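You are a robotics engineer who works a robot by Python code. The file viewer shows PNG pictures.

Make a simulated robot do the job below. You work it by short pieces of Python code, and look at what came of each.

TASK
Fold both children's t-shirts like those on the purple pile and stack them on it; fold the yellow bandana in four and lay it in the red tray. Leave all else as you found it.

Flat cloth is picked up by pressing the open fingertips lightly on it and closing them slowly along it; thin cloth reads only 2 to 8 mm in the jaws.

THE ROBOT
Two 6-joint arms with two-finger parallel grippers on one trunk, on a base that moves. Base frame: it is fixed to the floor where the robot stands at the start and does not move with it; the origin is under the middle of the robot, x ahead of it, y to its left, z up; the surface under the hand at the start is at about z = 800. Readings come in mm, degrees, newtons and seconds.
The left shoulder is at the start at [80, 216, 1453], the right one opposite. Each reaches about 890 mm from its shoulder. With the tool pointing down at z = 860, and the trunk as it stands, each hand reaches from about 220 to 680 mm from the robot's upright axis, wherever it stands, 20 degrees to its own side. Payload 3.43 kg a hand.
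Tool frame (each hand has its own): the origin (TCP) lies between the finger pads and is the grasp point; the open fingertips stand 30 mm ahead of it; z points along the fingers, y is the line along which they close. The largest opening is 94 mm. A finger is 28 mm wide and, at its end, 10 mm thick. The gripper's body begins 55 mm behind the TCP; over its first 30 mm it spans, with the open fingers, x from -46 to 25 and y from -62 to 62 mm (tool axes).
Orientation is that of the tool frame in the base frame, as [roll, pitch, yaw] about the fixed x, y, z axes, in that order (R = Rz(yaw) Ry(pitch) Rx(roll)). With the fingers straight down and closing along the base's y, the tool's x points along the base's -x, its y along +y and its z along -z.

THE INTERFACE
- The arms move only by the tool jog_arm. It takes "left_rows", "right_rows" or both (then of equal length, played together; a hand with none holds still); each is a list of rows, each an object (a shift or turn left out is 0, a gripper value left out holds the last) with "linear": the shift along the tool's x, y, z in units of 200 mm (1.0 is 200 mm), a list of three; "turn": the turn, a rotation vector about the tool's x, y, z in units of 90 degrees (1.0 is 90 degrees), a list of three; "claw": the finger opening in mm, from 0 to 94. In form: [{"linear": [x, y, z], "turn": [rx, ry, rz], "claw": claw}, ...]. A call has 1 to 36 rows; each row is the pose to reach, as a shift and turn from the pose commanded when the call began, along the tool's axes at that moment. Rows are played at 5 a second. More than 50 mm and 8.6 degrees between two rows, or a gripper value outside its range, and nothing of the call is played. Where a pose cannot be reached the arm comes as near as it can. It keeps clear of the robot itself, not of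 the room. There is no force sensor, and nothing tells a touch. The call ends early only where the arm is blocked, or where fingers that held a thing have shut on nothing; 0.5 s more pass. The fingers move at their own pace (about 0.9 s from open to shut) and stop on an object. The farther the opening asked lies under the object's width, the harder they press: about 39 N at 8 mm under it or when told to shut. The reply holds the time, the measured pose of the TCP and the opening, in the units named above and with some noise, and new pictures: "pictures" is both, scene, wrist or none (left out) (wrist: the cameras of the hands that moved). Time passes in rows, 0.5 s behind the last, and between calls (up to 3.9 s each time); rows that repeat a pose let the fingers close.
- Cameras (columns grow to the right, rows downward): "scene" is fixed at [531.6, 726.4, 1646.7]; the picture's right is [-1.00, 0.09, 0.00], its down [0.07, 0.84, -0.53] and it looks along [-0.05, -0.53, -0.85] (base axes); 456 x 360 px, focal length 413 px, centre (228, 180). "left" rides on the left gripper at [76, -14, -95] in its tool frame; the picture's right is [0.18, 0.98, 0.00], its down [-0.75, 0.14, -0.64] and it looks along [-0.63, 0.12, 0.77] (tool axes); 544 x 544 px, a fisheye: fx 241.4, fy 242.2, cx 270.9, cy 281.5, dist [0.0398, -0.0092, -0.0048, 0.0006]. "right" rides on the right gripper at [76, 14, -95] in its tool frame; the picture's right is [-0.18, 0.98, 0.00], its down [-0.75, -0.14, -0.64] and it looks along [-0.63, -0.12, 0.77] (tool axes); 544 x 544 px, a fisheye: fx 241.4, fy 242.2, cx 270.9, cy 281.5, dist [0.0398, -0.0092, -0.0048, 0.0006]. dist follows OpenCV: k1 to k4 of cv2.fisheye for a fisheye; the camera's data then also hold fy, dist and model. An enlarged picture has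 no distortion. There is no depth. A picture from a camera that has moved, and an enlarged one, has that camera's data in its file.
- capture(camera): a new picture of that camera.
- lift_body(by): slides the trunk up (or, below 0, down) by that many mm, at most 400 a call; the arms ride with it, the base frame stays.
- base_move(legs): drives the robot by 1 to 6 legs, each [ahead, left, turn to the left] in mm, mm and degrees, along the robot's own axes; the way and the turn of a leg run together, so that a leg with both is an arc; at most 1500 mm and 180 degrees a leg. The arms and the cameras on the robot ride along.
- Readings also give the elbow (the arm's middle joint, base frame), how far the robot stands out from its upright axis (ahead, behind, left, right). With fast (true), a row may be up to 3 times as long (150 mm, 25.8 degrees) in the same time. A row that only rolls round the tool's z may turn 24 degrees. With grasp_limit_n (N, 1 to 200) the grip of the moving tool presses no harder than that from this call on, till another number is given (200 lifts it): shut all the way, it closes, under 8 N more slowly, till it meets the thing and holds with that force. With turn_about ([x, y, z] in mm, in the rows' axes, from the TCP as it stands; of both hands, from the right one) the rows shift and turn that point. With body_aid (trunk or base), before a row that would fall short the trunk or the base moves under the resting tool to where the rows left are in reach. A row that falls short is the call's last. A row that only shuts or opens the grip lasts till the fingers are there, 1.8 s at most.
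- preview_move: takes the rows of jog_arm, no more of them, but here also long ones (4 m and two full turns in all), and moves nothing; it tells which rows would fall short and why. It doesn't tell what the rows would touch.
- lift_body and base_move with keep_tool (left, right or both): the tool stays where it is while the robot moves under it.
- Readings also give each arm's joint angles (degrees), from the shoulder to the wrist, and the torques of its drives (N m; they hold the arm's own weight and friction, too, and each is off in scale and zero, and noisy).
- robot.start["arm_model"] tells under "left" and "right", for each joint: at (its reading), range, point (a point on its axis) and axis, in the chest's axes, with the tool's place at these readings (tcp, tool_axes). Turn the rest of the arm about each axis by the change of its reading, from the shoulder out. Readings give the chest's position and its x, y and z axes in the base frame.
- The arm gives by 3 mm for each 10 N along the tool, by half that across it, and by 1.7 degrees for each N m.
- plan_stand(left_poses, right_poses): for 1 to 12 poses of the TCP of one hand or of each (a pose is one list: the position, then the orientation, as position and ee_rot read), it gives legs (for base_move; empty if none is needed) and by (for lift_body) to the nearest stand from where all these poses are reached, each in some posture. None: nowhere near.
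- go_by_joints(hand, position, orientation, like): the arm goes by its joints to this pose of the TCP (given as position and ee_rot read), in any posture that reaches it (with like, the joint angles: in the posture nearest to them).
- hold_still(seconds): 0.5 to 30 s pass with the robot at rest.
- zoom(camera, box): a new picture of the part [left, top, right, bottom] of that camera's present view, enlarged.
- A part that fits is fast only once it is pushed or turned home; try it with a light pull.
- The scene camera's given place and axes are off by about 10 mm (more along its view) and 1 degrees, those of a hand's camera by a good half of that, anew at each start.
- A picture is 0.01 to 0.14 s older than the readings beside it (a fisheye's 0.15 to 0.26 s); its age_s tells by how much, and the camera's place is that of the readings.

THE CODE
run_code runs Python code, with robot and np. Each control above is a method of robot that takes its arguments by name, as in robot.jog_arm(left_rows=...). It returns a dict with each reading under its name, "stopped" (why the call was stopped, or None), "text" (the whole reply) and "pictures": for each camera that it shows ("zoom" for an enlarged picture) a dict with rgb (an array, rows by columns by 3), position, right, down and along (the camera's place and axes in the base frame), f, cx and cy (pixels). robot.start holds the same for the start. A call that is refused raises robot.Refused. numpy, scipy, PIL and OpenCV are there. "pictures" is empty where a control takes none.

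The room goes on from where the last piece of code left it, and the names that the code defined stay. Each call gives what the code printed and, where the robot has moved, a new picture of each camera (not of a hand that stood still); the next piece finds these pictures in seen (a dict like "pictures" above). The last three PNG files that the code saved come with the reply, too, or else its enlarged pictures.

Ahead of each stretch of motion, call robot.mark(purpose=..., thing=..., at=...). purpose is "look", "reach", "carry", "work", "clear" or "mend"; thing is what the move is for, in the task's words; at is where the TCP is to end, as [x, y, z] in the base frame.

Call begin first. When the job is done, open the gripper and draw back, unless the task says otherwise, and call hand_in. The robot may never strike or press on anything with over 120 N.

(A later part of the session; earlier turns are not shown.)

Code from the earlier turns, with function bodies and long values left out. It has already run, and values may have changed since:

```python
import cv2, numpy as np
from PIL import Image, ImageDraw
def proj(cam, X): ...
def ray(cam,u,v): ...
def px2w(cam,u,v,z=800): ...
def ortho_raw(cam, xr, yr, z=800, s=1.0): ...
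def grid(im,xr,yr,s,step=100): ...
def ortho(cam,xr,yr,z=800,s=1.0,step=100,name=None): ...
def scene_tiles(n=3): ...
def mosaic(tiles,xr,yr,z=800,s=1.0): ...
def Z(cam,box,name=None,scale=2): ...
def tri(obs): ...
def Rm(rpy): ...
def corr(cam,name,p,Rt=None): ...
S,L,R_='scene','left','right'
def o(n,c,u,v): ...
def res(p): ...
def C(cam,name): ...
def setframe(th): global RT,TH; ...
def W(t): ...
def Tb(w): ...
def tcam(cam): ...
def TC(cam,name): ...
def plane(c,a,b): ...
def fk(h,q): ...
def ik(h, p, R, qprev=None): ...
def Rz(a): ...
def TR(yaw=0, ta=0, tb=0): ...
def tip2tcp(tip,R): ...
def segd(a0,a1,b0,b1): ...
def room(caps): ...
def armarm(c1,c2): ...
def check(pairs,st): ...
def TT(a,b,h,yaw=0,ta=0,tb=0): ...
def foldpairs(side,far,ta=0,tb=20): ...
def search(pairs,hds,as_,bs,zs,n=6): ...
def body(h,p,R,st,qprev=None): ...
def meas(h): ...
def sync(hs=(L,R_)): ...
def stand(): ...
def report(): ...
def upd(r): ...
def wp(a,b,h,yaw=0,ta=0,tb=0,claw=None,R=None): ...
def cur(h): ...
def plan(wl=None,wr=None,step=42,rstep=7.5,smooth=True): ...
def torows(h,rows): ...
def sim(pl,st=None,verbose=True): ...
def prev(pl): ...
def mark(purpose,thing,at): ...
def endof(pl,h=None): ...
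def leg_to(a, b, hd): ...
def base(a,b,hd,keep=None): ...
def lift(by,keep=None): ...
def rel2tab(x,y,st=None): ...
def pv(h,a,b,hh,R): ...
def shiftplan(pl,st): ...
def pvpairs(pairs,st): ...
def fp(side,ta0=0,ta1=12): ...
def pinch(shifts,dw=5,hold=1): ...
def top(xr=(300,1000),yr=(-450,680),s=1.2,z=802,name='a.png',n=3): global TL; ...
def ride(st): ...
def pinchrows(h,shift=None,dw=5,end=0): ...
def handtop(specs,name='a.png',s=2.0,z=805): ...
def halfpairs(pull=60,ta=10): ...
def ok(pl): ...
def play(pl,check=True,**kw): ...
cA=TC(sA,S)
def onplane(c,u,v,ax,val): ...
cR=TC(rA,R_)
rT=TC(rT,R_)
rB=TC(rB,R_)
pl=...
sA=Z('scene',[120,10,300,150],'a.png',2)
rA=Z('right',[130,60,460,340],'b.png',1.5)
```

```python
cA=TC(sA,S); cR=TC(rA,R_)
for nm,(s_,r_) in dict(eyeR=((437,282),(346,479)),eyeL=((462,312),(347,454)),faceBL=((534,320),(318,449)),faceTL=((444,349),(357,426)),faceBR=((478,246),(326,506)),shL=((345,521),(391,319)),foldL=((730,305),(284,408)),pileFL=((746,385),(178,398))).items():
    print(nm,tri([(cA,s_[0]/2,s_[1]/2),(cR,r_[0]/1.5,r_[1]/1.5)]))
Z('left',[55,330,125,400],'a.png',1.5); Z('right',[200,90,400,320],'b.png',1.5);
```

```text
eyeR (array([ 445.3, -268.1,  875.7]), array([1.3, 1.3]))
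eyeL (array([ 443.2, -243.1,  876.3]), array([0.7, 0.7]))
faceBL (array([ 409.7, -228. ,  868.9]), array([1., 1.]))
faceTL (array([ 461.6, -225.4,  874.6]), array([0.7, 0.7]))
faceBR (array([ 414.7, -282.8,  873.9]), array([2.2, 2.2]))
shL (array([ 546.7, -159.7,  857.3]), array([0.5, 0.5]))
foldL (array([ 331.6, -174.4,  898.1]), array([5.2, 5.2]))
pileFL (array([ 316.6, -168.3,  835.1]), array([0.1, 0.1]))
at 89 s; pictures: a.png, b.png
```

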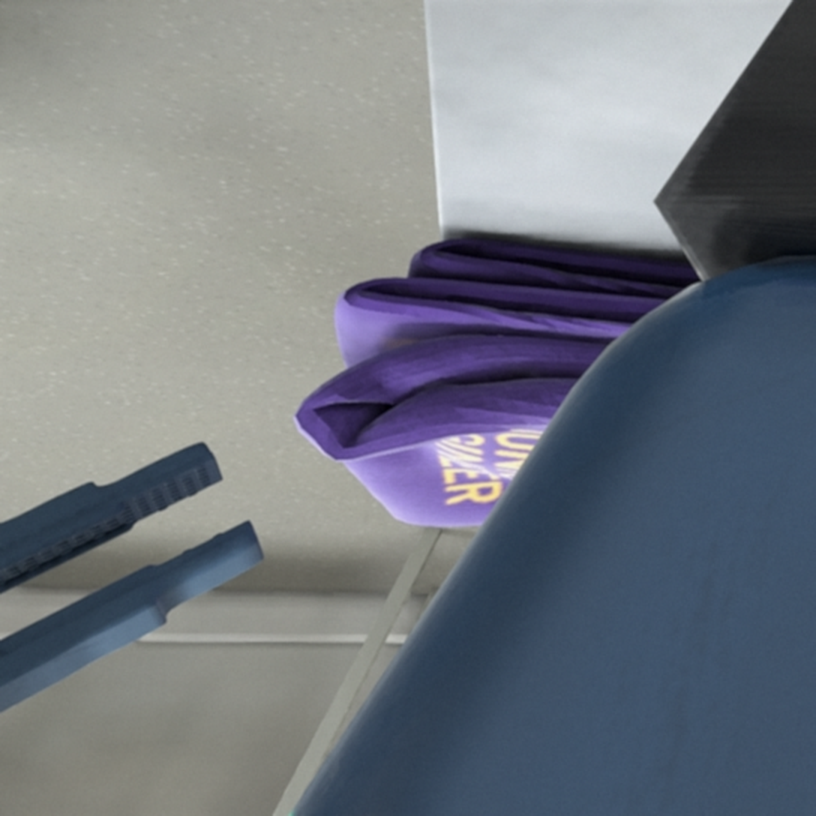

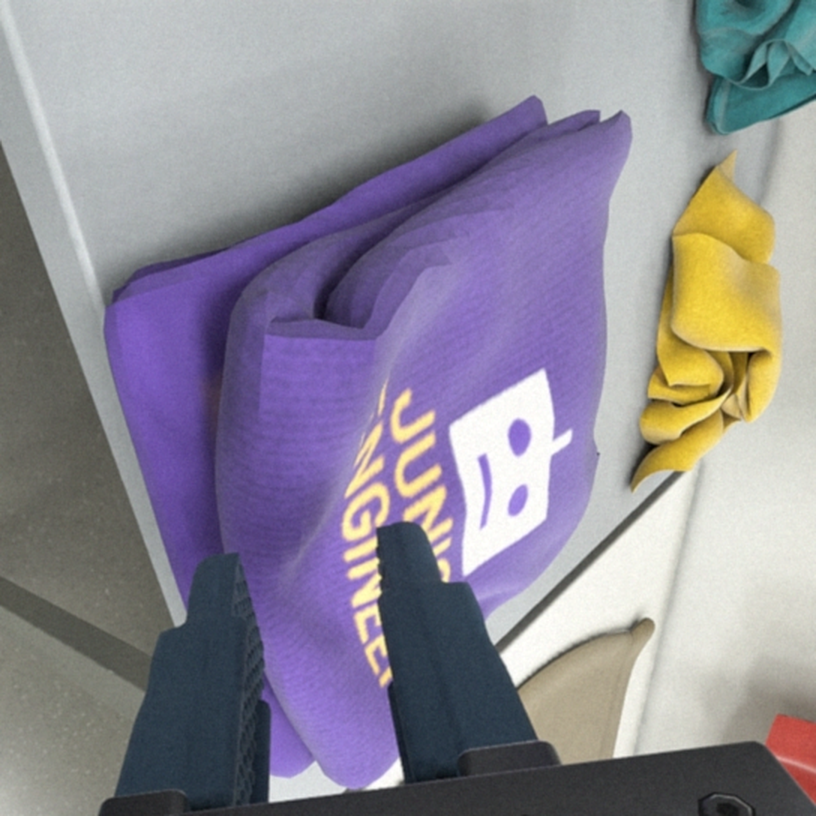

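```python
pl=plan(None,[wp(330,-238,125,-70,34,claw=45),wp(455,-250,118,-5,2,claw=90),wp(462,-250,80,0,0,claw=90),wp(462,-250,47,0)],step=[35,35,25,11],rstep=8.3)
sim(pl)
mark('mend','purple pile',endof(pl,R_)); play(pl); report()
sA=Z('scene',[120,10,300,150],'a.png',2)
```

```text
17 rows {'reach': (8.2, 'left', 0, 'j6'), 'room': (50, 'left', 16, 'left wall/5'), 'arms': (299, 2), 'dq': (5.1, 'right', 5)}
t 92.9 stand [ 1.1860e+02  2.6790e+02 -5.0000e-01  1.5009e+03] stopped None
  left tip [ 558.2  501.3 1004. ] err [-0.9  1.5  1. ] ang 0.1 open 30.7 q [4.0, -2.0, 0.0, 117.0, 1.0, -107.0, -73.0] tq [-1.9, 10.26, -1.47, 5.45, 0.05, 0.25, -0.15]
  right tip [ 461.9 -250.3  852. ] err [-0.2 -0.1  6. ] ang 0.4 open 90.1 q [48.0, 8.0, 0.0, 78.0, -0.0, -85.0, -48.0] tq [0.32, 6.05, -0.16, 4.65, 0.13, 0.01, 0.15]
at 93 s; pictures: scene, right, a.png
```

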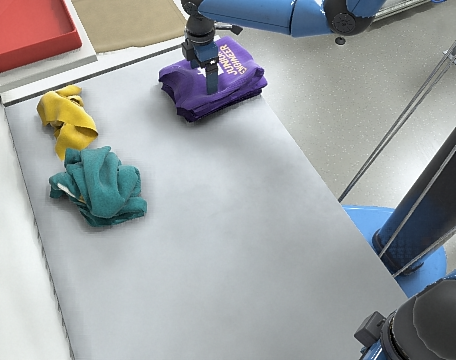

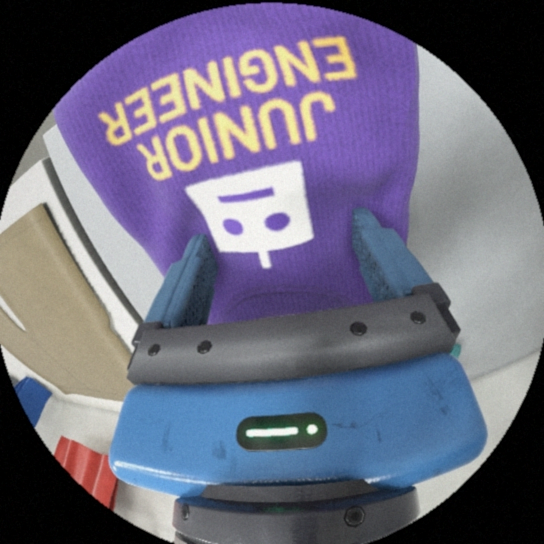

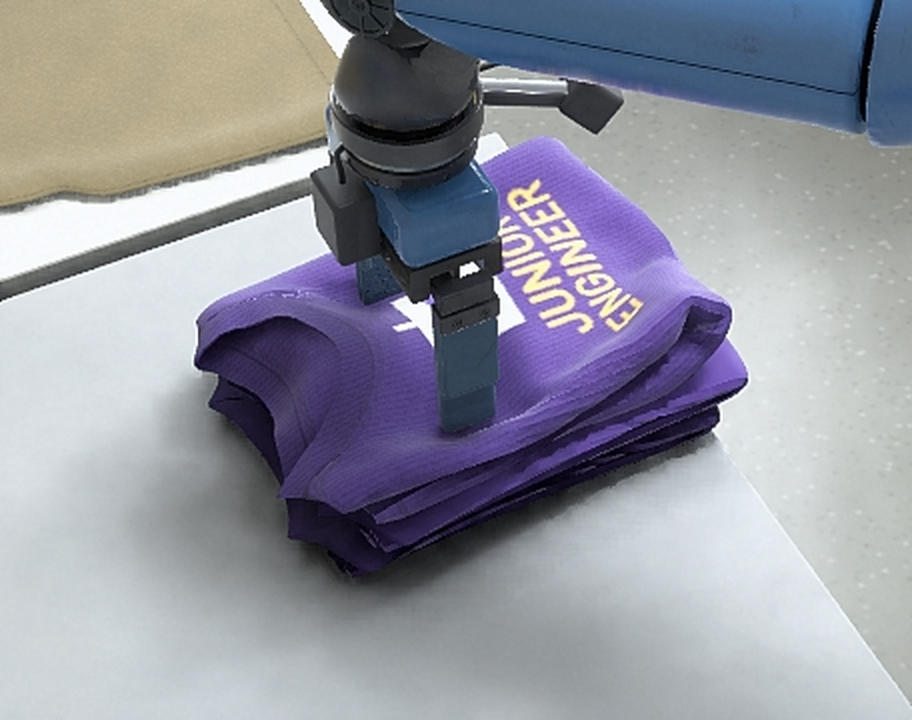

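```python
pl=plan(None,[wp(463,-250,50.5,0),wp(495,-250,50.5,0)],step=[5,7],smooth=False)
mark('mend','purple pile',endof(pl,R_)); play(pl); report()
top((300,680),(-450,-80),2.0,828,'c.png')
```

```text
t 94.4 stand [ 1.1920e+02  2.6650e+02 -5.0000e-01  1.5008e+03] stopped None
  left tip [ 558.7  500.3 1004.4] err [-0.5  0.5  1.4] ang 0.0 open 30.7 q [4.0, -2.0, 0.0, 117.0, 1.0, -107.0, -73.0] tq [-1.5, 10.86, -1.09, 5.43, 0.03, 0.34, -0.18]
  right tip [ 493.3 -250.   852.1] err [-1.6  0.2  2.6] ang 0.5 open 90.3 q [45.0, 11.0, 0.0, 73.0, -0.0, -85.0, -45.0] tq [-2.08, 10.74, 0.4, 7.17, 0.51, 0.42, 0.17]
at 95 s; pictures: scene, right, c.png
```

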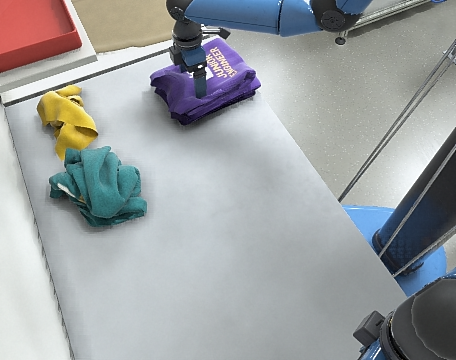

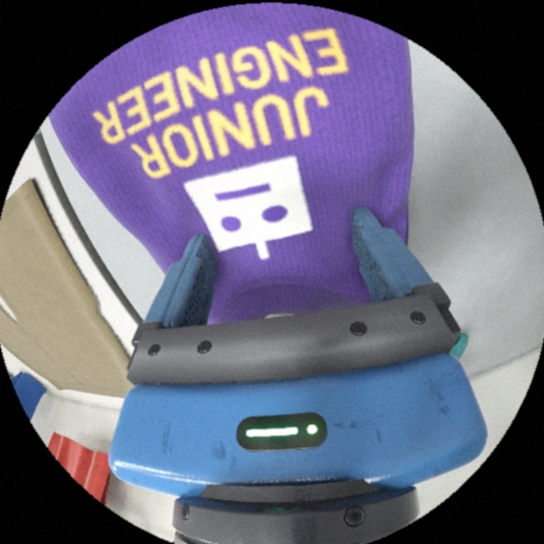

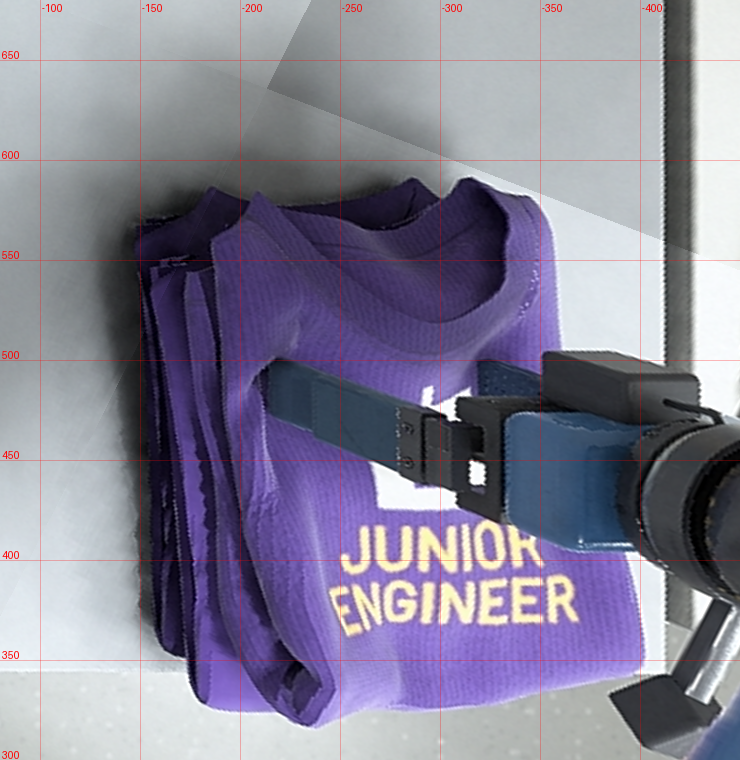

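```python
pl=plan(None,[wp(513,-250,50.5,0)],step=7,smooth=False)
mark('mend','purple pile',endof(pl,R_)); play(pl)
pl=plan(None,[wp(511,-250,75,0),wp(480,-250,108,0),wp(385,-252,112,0,claw=94),wp(368,-252,85,0),wp(368,-252,49,0)],step=[15,25,35,20,12])
sim(pl); mark('work','purple t-shirt',endof(pl,R_)); play(pl); report()
top((300,680),(-450,-80),2.0,828,'c.png'); sA=Z('scene',[120,10,300,150],'a.png',2)
```

```text
12 rows {'reach': (8.2, 'left', 0, 'j6'), 'room': (50, 'left', 11, 'left wall/5'), 'arms': (327, 0), 'dq': (5.8, 'right', 2)}
t 98.4 stand [ 1.1960e+02  2.6630e+02 -5.0000e-01  1.5009e+03] stopped None
  left tip [ 559.   500.1 1004.3] err [-0.1  0.4  1.3] ang 0.0 open 30.7 q [4.0, -2.0, 0.0, 117.0, 1.0, -107.0, -73.0] tq [-1.64, 10.42, -0.85, 5.15, 0.01, 0.41, -0.11]
  right tip [ 367.6 -251.8  850.2] err [-0.5  0.3  2.2] ang 0.3 open 94.1 q [60.0, -1.0, 0.0, 88.0, 0.0, -87.0, -61.0] tq [-0.83, 5.97, 0.07, 6.74, 0.25, -0.16, 0.2]
at 99 s; pictures: scene, right, c.png, a.png
```

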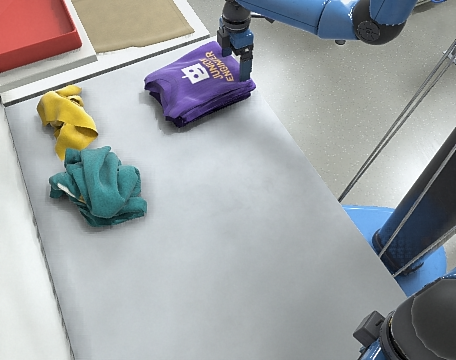

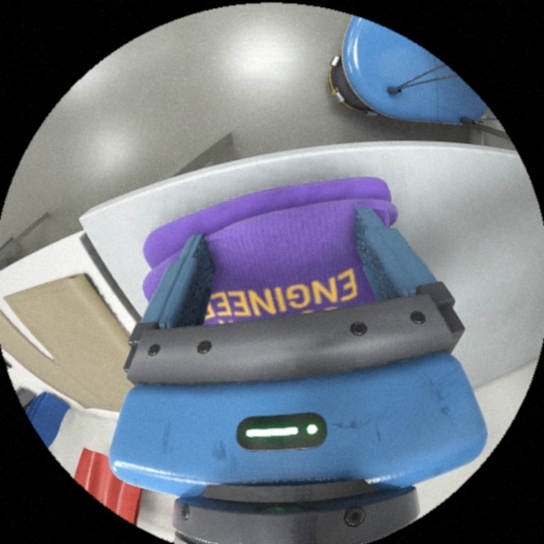

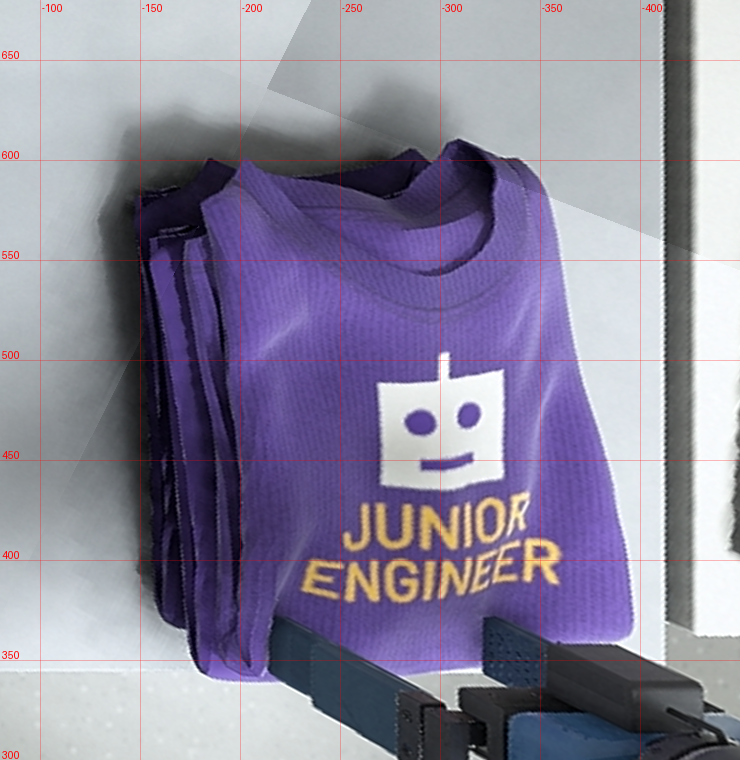

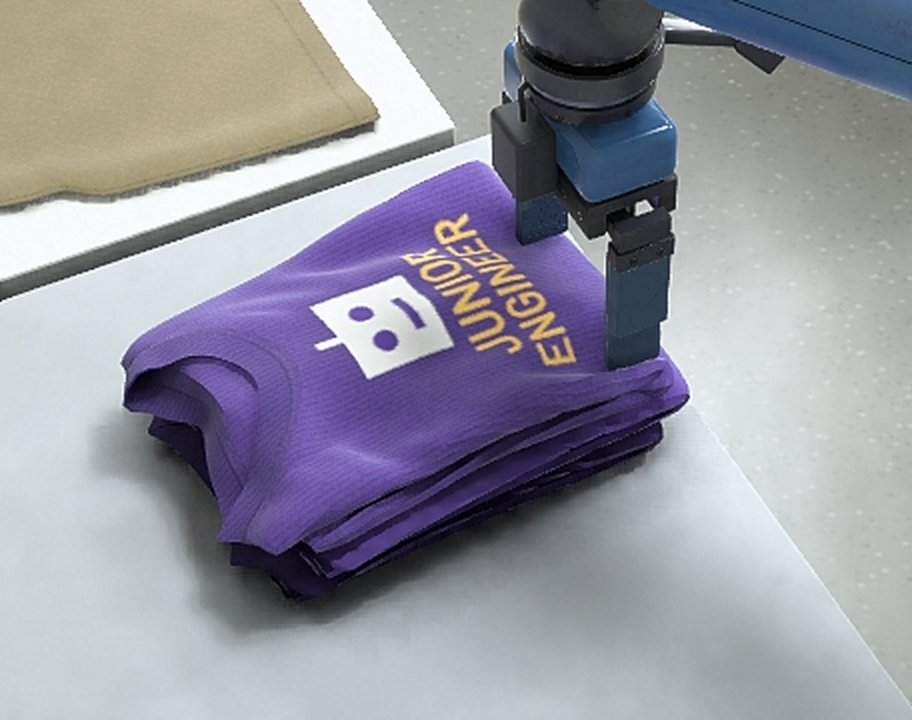

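```python
sT=Z('scene',[42,138,156,232],'a.png',2.4); sT2=Z('scene',[56,138,126,190],'b.png',2)
Image.fromarray(rT['rgb']).resize((1000,1000),Image.LANCZOS).save('c.png')
```

```text
at 99 s; pictures: a.png, b.png, c.png
```

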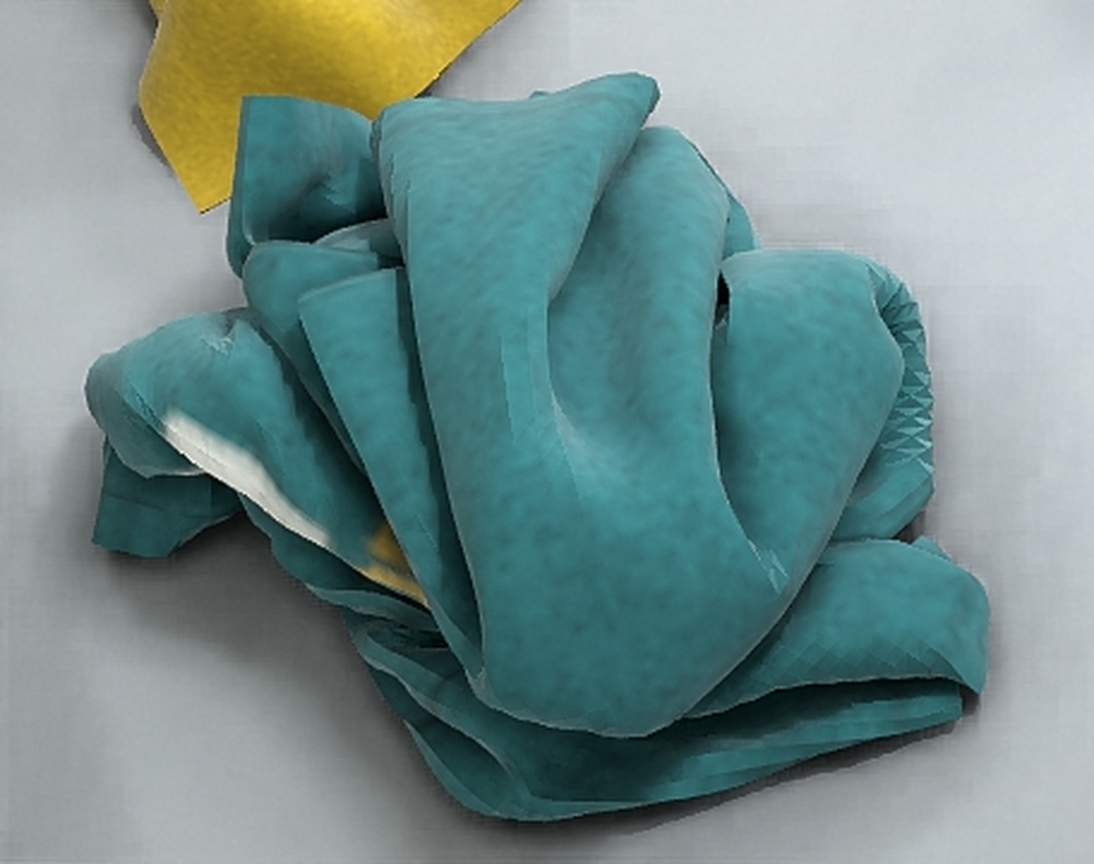

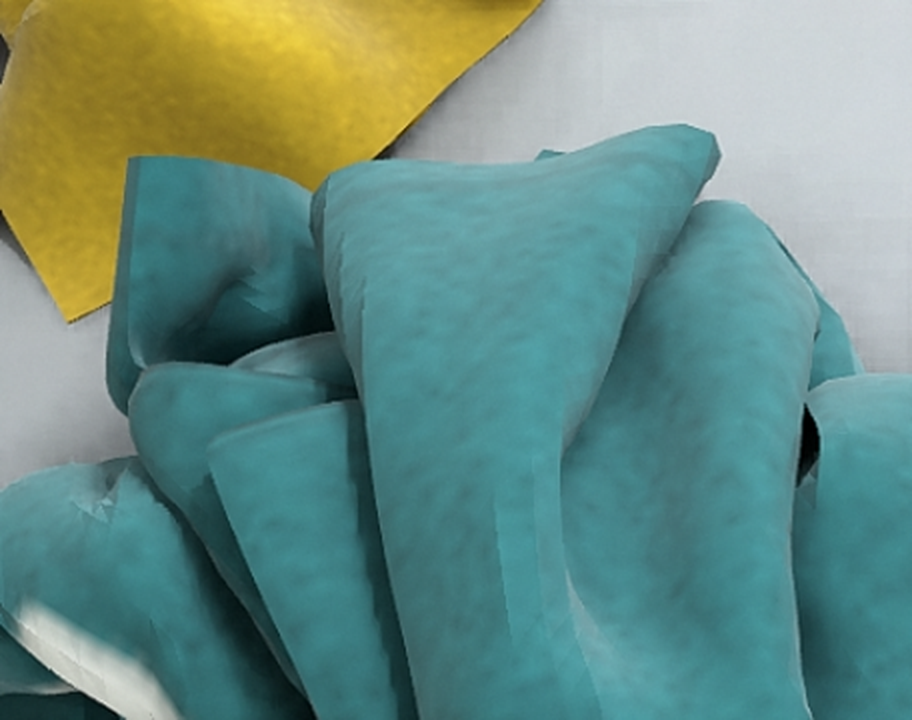

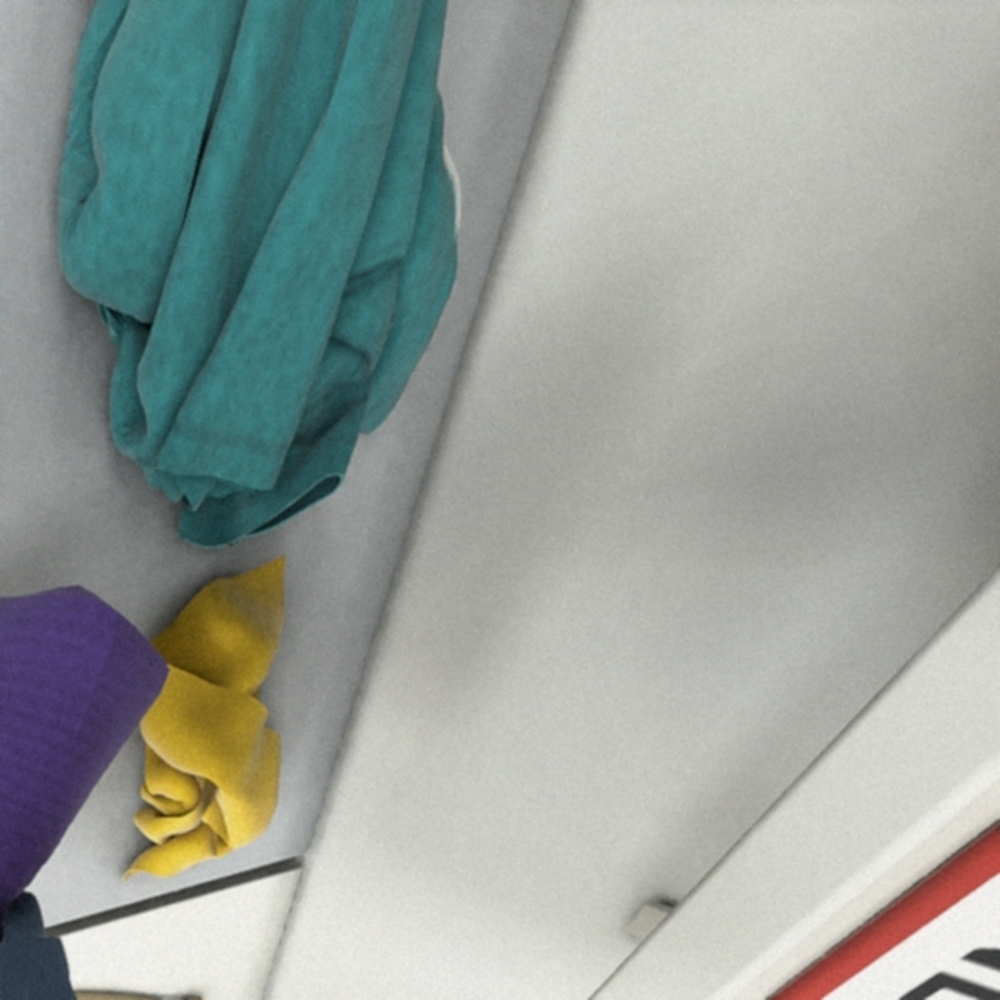

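```python
cT=TC(sT,S); k=1000/544
print('K2',tri([(cT,245/2.4,97/2.4),(rT,340/k,478/k)]))
print('ridge',tri([(cT,650/2.4,75/2.4),(rT,152/k,462/k)]))
pl=plan(None,[wp(370,-252,85,0),wp(420,-255,135,0,8,claw=80),wp(650,-270,165,20,22,5,claw=45)],step=[20,35,42])
sim(pl); mark('reach','teal t-shirt',endof(pl,R_)); play(pl); report()
r2_=TC(Z('right',[200,130,420,330],'a.png',1.8),R_)
sA=Z('scene',[120,10,300,150],'b.png',2)
```

```text
K2 (array([ 843.3, -176.3,  869.7]), array([0.3, 0.3]))
ridge (array([ 749.8, -153.7,  847.7]), array([1.3, 1.3]))
12 rows {'reach': (8.3, 'left', 11, 'j6'), 'room': (50, 'left', 11, 'left wall/5'), 'arms': (327, 0), 'dq': (8.4, 'right', 11)}
t 101.6 stand [ 1.1980e+02  2.6580e+02 -5.0000e-01  1.5008e+03] stopped None
  left tip [ 559.1  499.8 1004.3] err [0.  0.  1.3] ang 0.0 open 30.7 q [4.0, -2.0, 0.0, 117.0, 1.0, -107.0, -73.0] tq [-1.59, 11.31, -1.06, 5.57, 0.05, 0.3, -0.16]
  right tip [ 649.1 -270.2  965. ] err [-1. -0.  1.] ang 0.4 open 44.9 q [43.0, 23.0, 0.0, 74.0, 18.0, -84.0, -63.0] tq [-0.1, 15.84, -0.26, 9.86, 0.46, 0.36, 0.15]
at 102 s; pictures: scene, right, a.png, b.png
```

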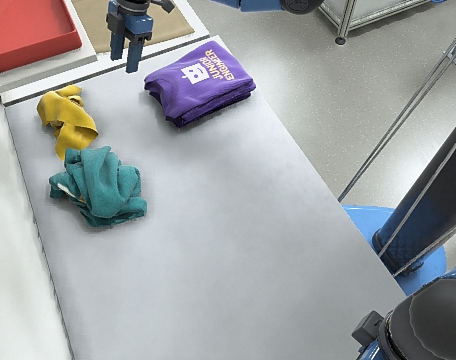

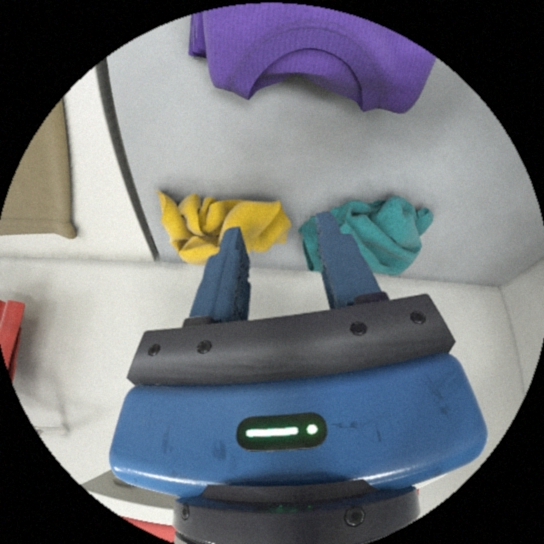

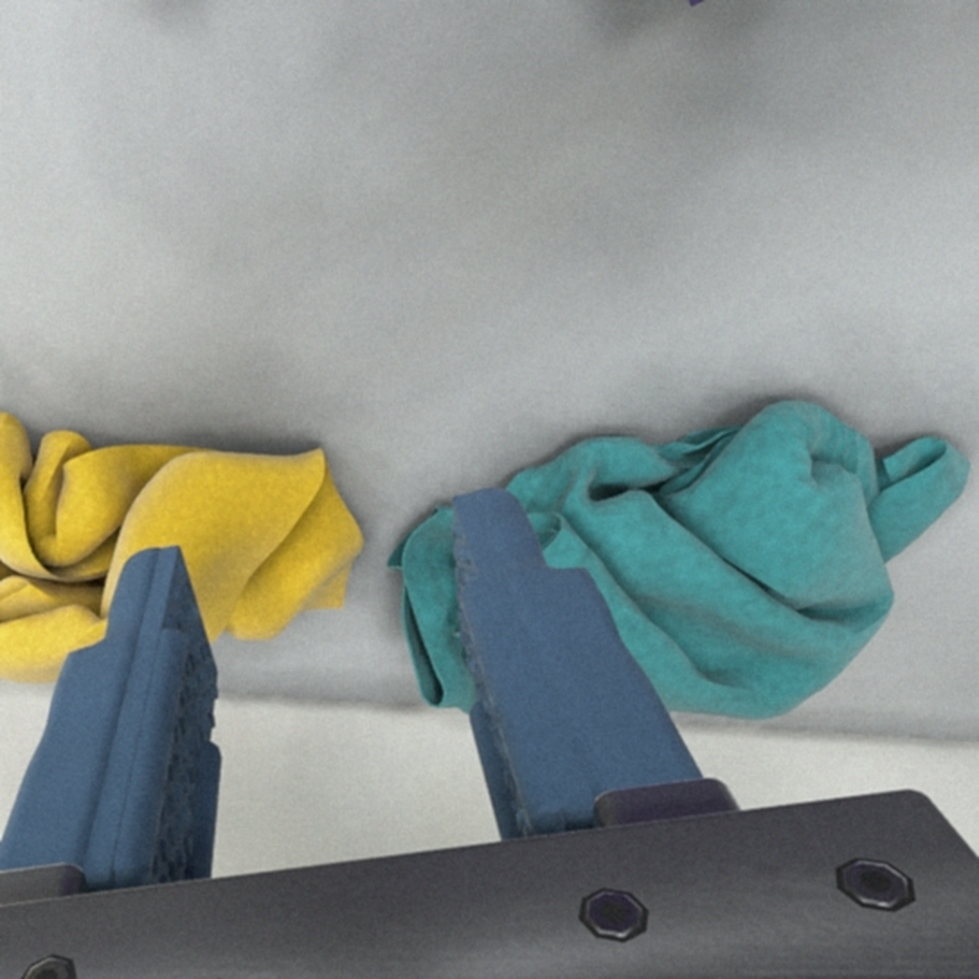

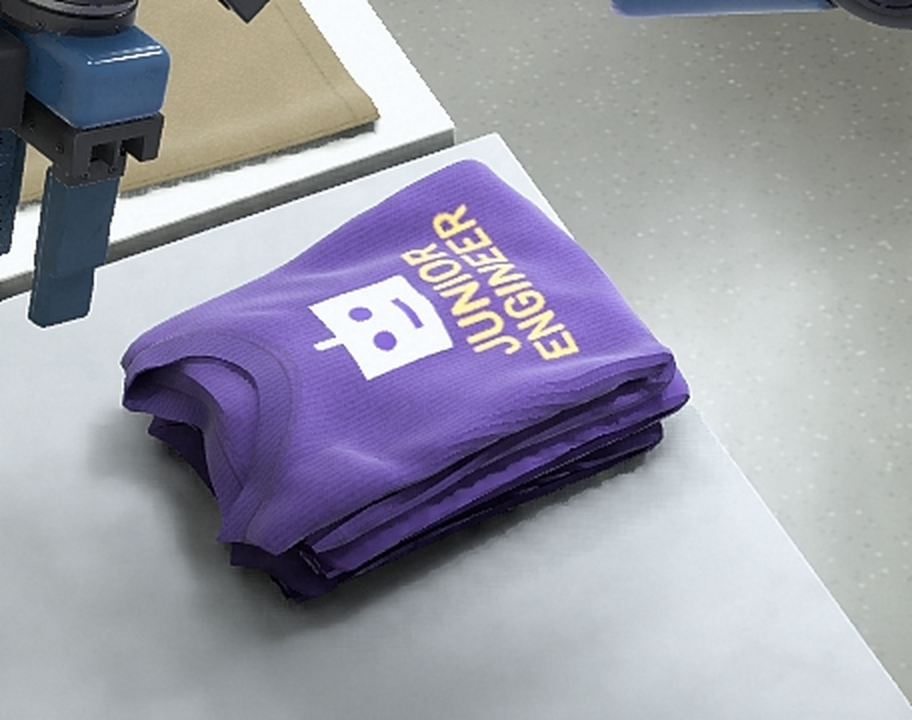

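```python
print('K2',tri([(cT,245/2.4,97/2.4),(rT,340/k,478/k),(r2_,437/1.8,706/1.8)]))
print('low',tri([(rT,180/k,535/k),(r2_,440/1.8,508/1.8)]),tri([(rT,232/k,546/k),(r2_,390/1.8,565/1.8)]))
print('seam',tri([(cT,228/2.4,245/2.4),(rT,358/k,435/k)]))
print('K1 ray',[onplane(rT,275/k,487/k,2,z) for z in(830,845,860,875)])
for z in(830,845,860,875): print(z,(proj(cT,onplane(rT,275/k,487/k,2,z))*2.4).round(),(proj(cR,onplane(rT,275/k,487/k,2,z))*1.5).round())
Image.fromarray(cR['rgb']).crop((260,130,370,240)).resize((880,880),Image.BICUBIC).save('a.png')
r3_=TC(Z('right',[285,200,345,280],'b.png',1.5),R_)
Image.fromarray(rT['rgb']).crop((50,170,220,310)).resize((1020,840),Image.BICUBIC).save('c.png')
```

```text
K2 (array([ 843.4, -176.4,  869.9]), array([0.5, 0.1, 0.5]))
low (array([ 794. , -184.6,  800.8]), array([0., 0.])) (array([ 830.5, -196.5,  803.3]), array([0.5, 0.5]))
seam (array([ 865.1, -159.4,  844.2]), array([4.5, 4.5]))
K1 ray [array([ 835., -174.,  830.]), array([ 824., -174.,  845.]), array([ 813., -174.,  860.]), array([ 802., -174.,  875.])]
830 [330. 181.] [455. 311.]
845 [354. 131.] [465. 310.]
860 [377.  81.] [475. 308.]
875 [402.  30.] [486. 306.]
at 102 s; pictures: a.png, b.png, c.png
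```

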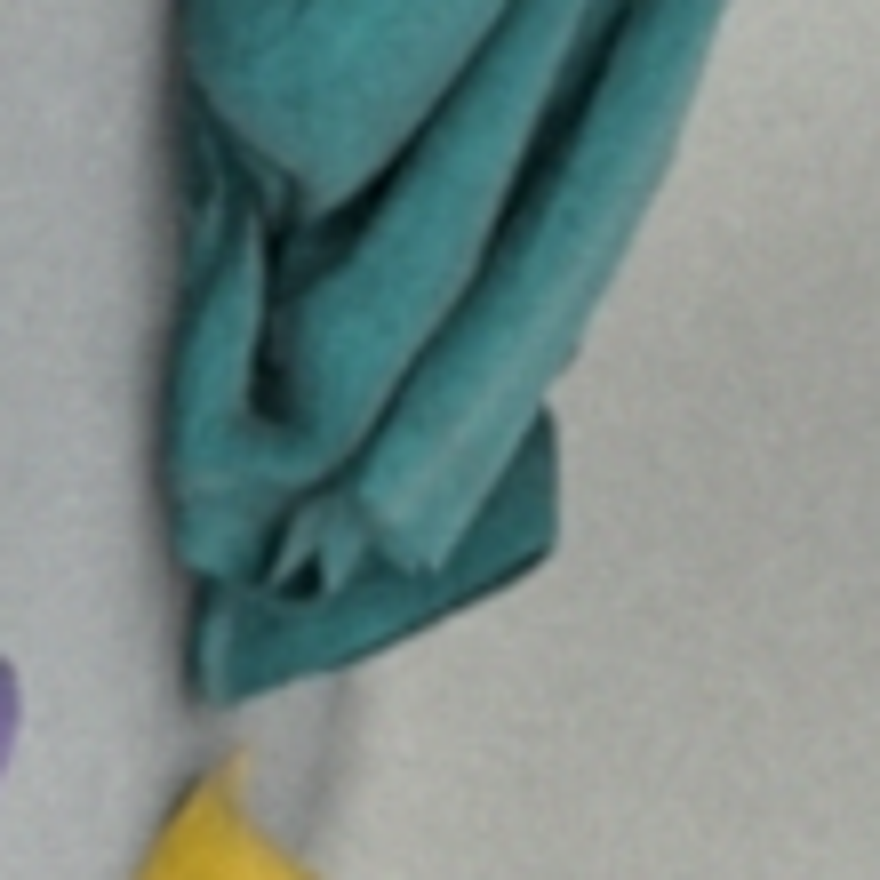

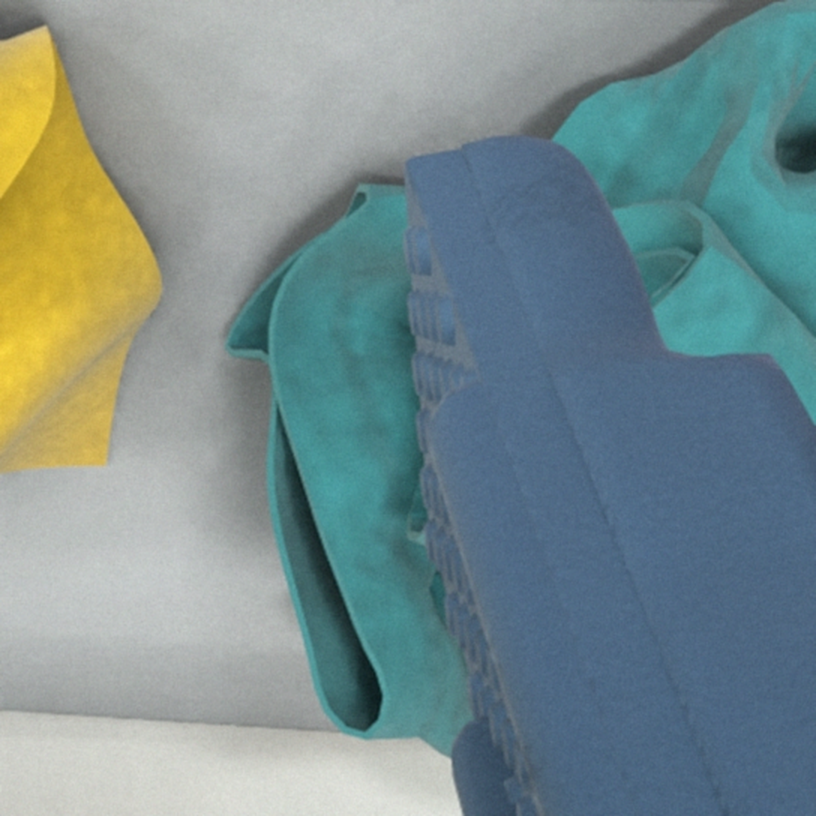

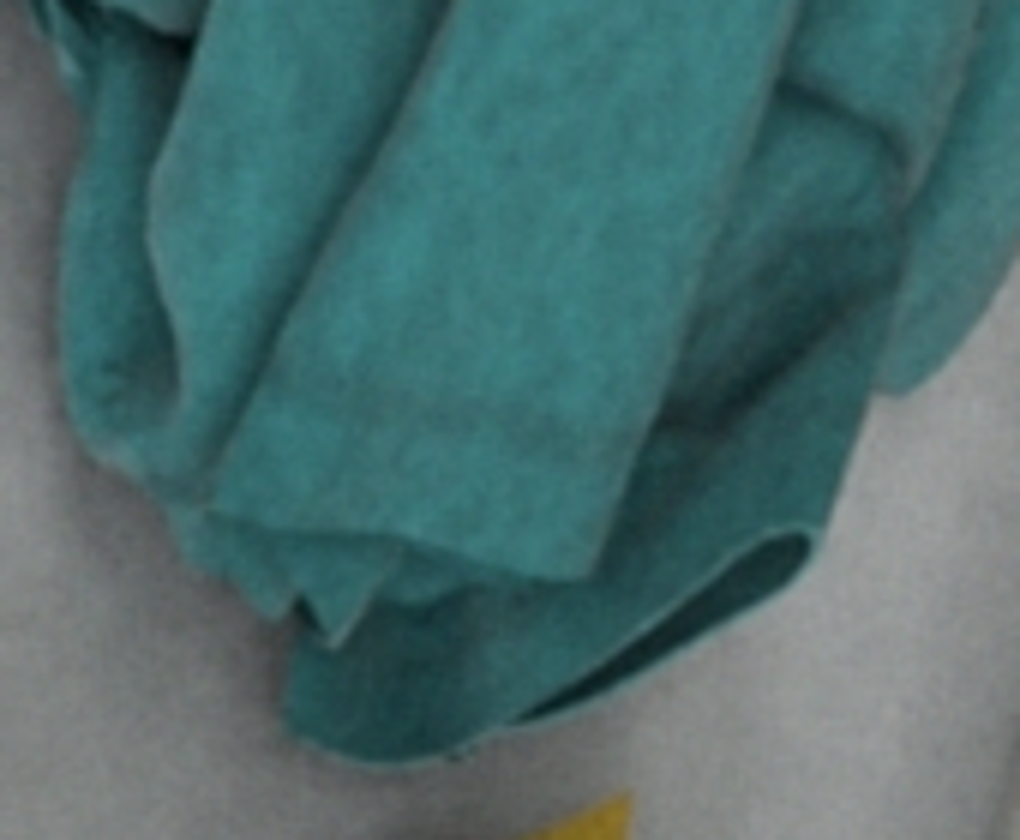

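```python
pl=plan(None,[wp(700,-230,168,55,30,2,claw=55),wp(750,-168,165,90,36,0,claw=60)],step=40,rstep=8.3)
sim(pl); mark('reach','teal t-shirt',endof(pl,R_)); play(pl); r=lift(-48); report()
r4=TC(Z('right',[150,130,380,330],'a.png',1.8),R_)
```

```text
10 rows {'reach': (8.2, 'left', 0, 'j6'), 'room': (28, 'right', 9, 'shelf/3'), 'arms': (327, 0), 'dq': (6.3, 'right', 4)}
t 105.3 stand [ 1.1990e+02  2.6580e+02 -5.0000e-01  1.4535e+03] stopped None
  left tip [559.3 499.8 956.9] err [0. 0. 0.] ang 0.0 open 30.7 q [4.0, -2.0, 0.0, 117.0, 1.0, -107.0, -73.0] tq [-1.48, 10.03, -1.23, 5.04, 0.07, 0.45, -0.16]
  right tip [ 749.9 -168.2  917.8] err [0. 0. 0.] ang 0.0 open 58.8 q [27.0, 18.0, 0.0, 76.0, 18.0, -62.0, -121.0] tq [-0.84, 15.19, -0.05, 9.54, 0.41, 0.81, 0.11]
at 105 s; pictures: scene, right, left, a.png
```

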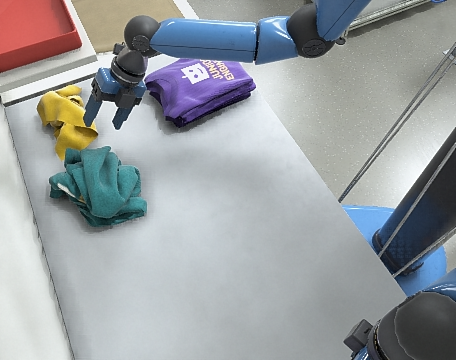

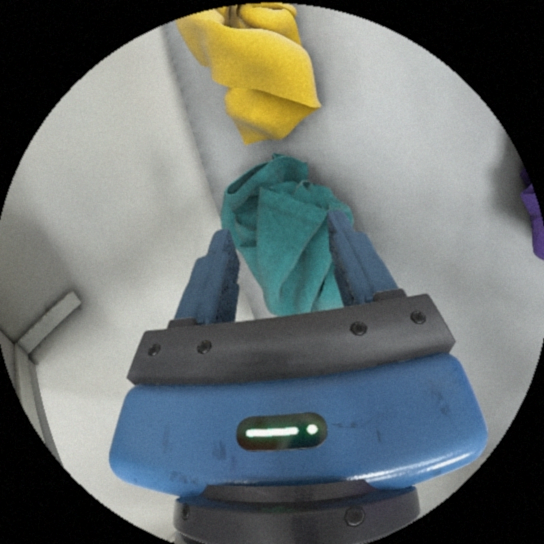

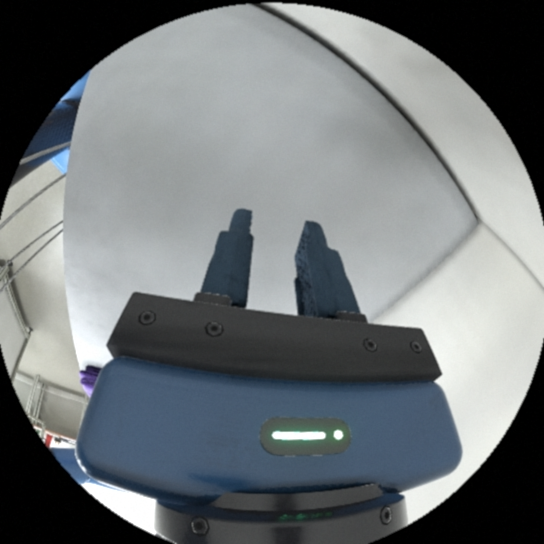

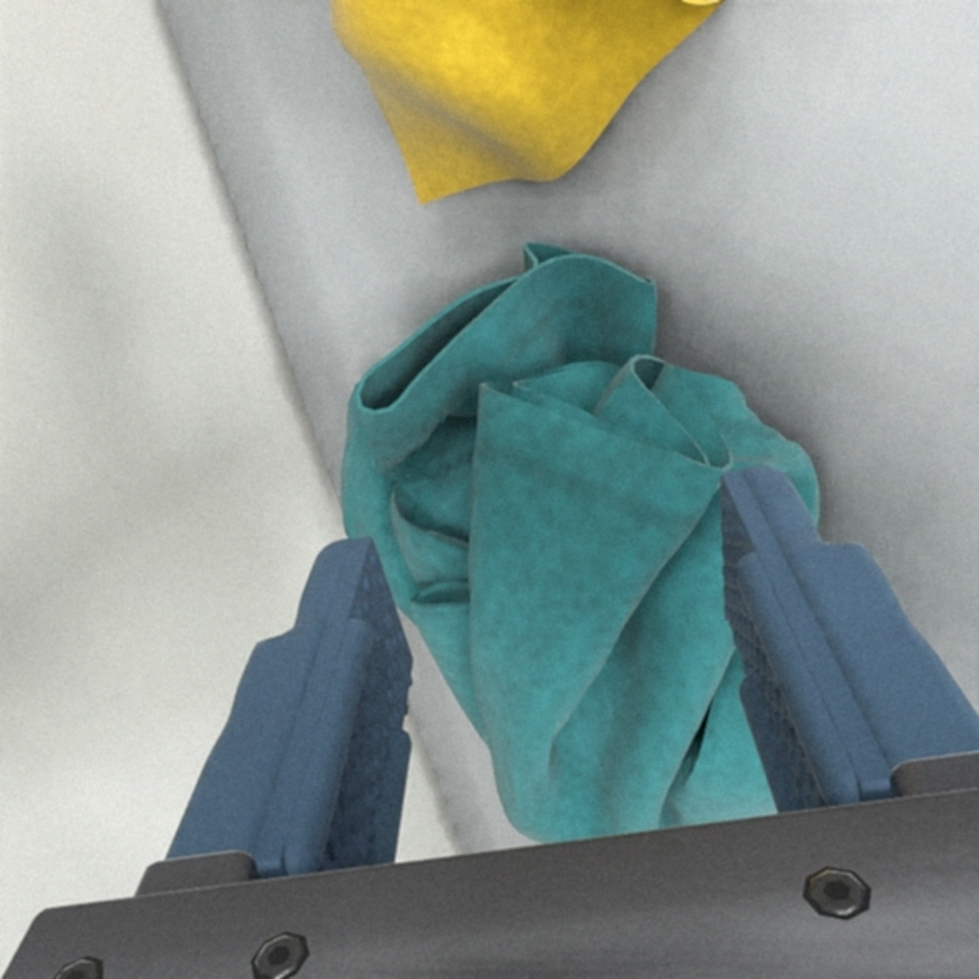

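```python
r5=TC(Z('right',[250,160,330,240],'a.png',1.8),R_)
print('K1',tri([(rT,275/k,487/k),(r4,480/1.8,383/1.8)]))
print('K1b',tri([(rT,152/k,465/k),(r4,727/1.8,467/1.8)]))
print('loop',tri([(rT,195/k,507/k),(r4,637/1.8,357/1.8)]))
print('K2',tri([(cT,245/2.4,97/2.4),(r4,365/1.8,402/1.8)]))
```

```text
K1 (array([ 826.4, -173.9,  842.6]), array([0.4, 0.4]))
K1b (array([ 756.2, -153.4,  835.7]), array([1.2, 1.2]))
loop (array([ 790.9, -173.6,  819.8]), array([0.5, 0.5]))
K2 (array([ 843.9, -177.7,  868.9]), array([1., 1.]))
at 105 s; pictures: a.png
```

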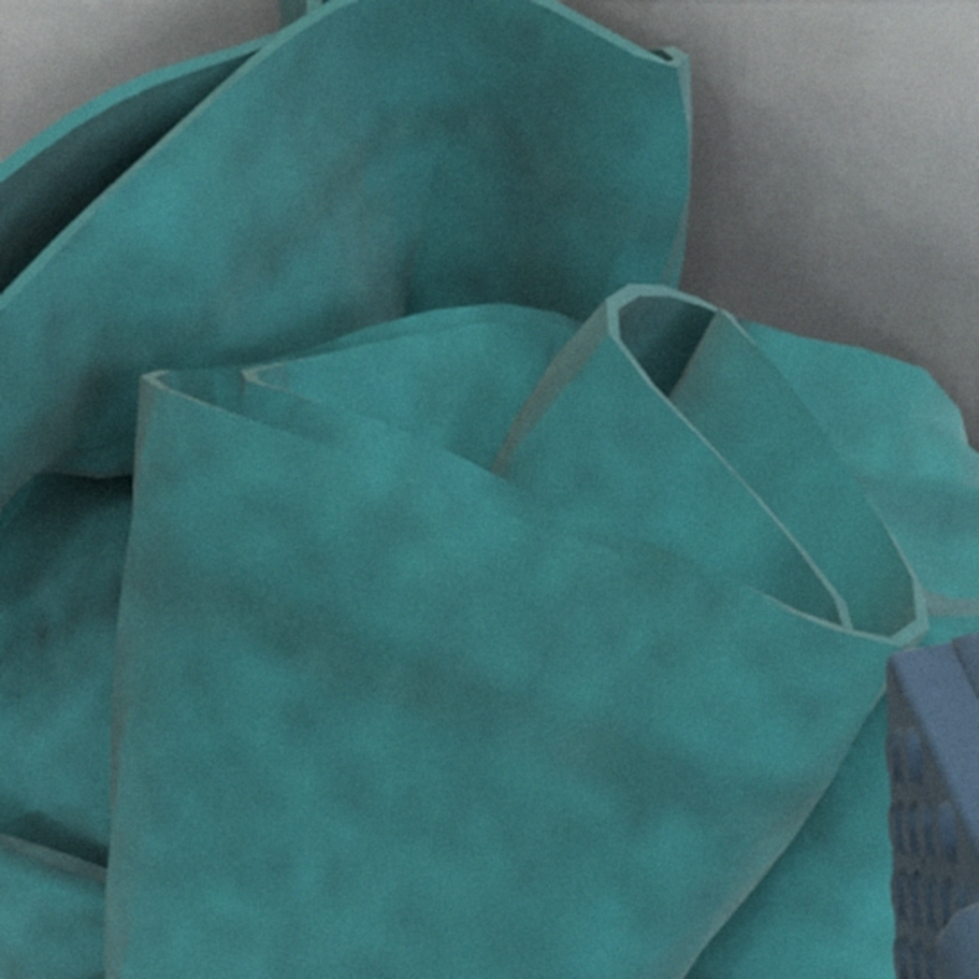

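```python
def curvetri(c1,uv,c2,poly):
    best=None
    for (a,b) in zip(poly[:-1],poly[1:]):
        for t in np.linspace(0,1,30):
            q=np.array(a)*(1-t)+np.array(b)*t; X,e=tri([(c1,*uv),(c2,*q)])
            if best is None or e[0]<best[1]: best=(X,e[0])
    return best
near=[(u/1.8,v/1.8) for u,v in((722,475),(640,600),(590,685),(555,740),(548,800))]
far=[(u/1.8,v/1.8) for u,v in((480,383),(472,500),(472,620),(485,745),(510,820))]
for uv in((600,200),(552,295),(552,400)): print('near',curvetri(cT,(uv[0]/2.4,uv[1]/2.4),r4,near))
for uv in((385,180),(408,270),(430,410),(465,580)): print('far',curvetri(cT,(uv[0]/2.4,uv[1]/2.4),r4,far))
```

```text
near (array([ 774.4, -124.8,  845.8]), np.float64(0.0))
near (array([793. , -89.2, 864.2]), np.float64(0.0))
near (array([803.7, -80.6, 835.6]), np.float64(0.0))
far (array([ 819.3, -136.5,  869.1]), np.float64(0.1))
far (array([ 821. , -101.7,  877.5]), np.float64(0.1))
far (array([827.8, -61.9, 876.8]), np.float64(0.0))
far (array([834.5, -19.2, 869.4]), np.float64(0.0))
at 105 s; pictures: none, as the robot has not moved
```

```python
pl=plan(None,[wp(775,-115,104,90,34,claw=62),wp(813,-110,48,90,33)],step=[35,18])
sim(pl); mark('reach','teal t-shirt',endof(pl,R_)); play(pl)
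pinch({R_:None},dw=12); report()
Z('right',[200,130,380,300],'a.png',1.5);
```

```text
6 rows {'reach': (8.1, 'left', 0, 'j6'), 'room': (32, 'right', 2, 'shelf/3'), 'arms': (327, 0), 'dq': (8.9, 'right', 5)}
t 110.5 stand [ 1.2010e+02  2.6570e+02 -5.0000e-01  1.4534e+03] stopped None
  left tip [559.1 500.  956.2] err [-0.1  0.3 -0.7] ang 0.1 open 30.7 q [4.0, -2.0, 0.0, 117.0, 1.0, -107.0, -73.0] tq [-1.39, 10.82, -1.12, 5.39, 0.06, 0.3, -0.13]
  right tip [ 812.8 -109.9  846.8] err [-0.3  0.1 -0.3] ang 0.1 open 9.7 q [18.0, 30.0, 0.0, 46.0, 14.0, -45.0, -116.0] tq [-0.8, 17.46, -0.11, 8.89, 0.24, 0.67, 0.12]
at 111 s; pictures: scene, right, a.png
```

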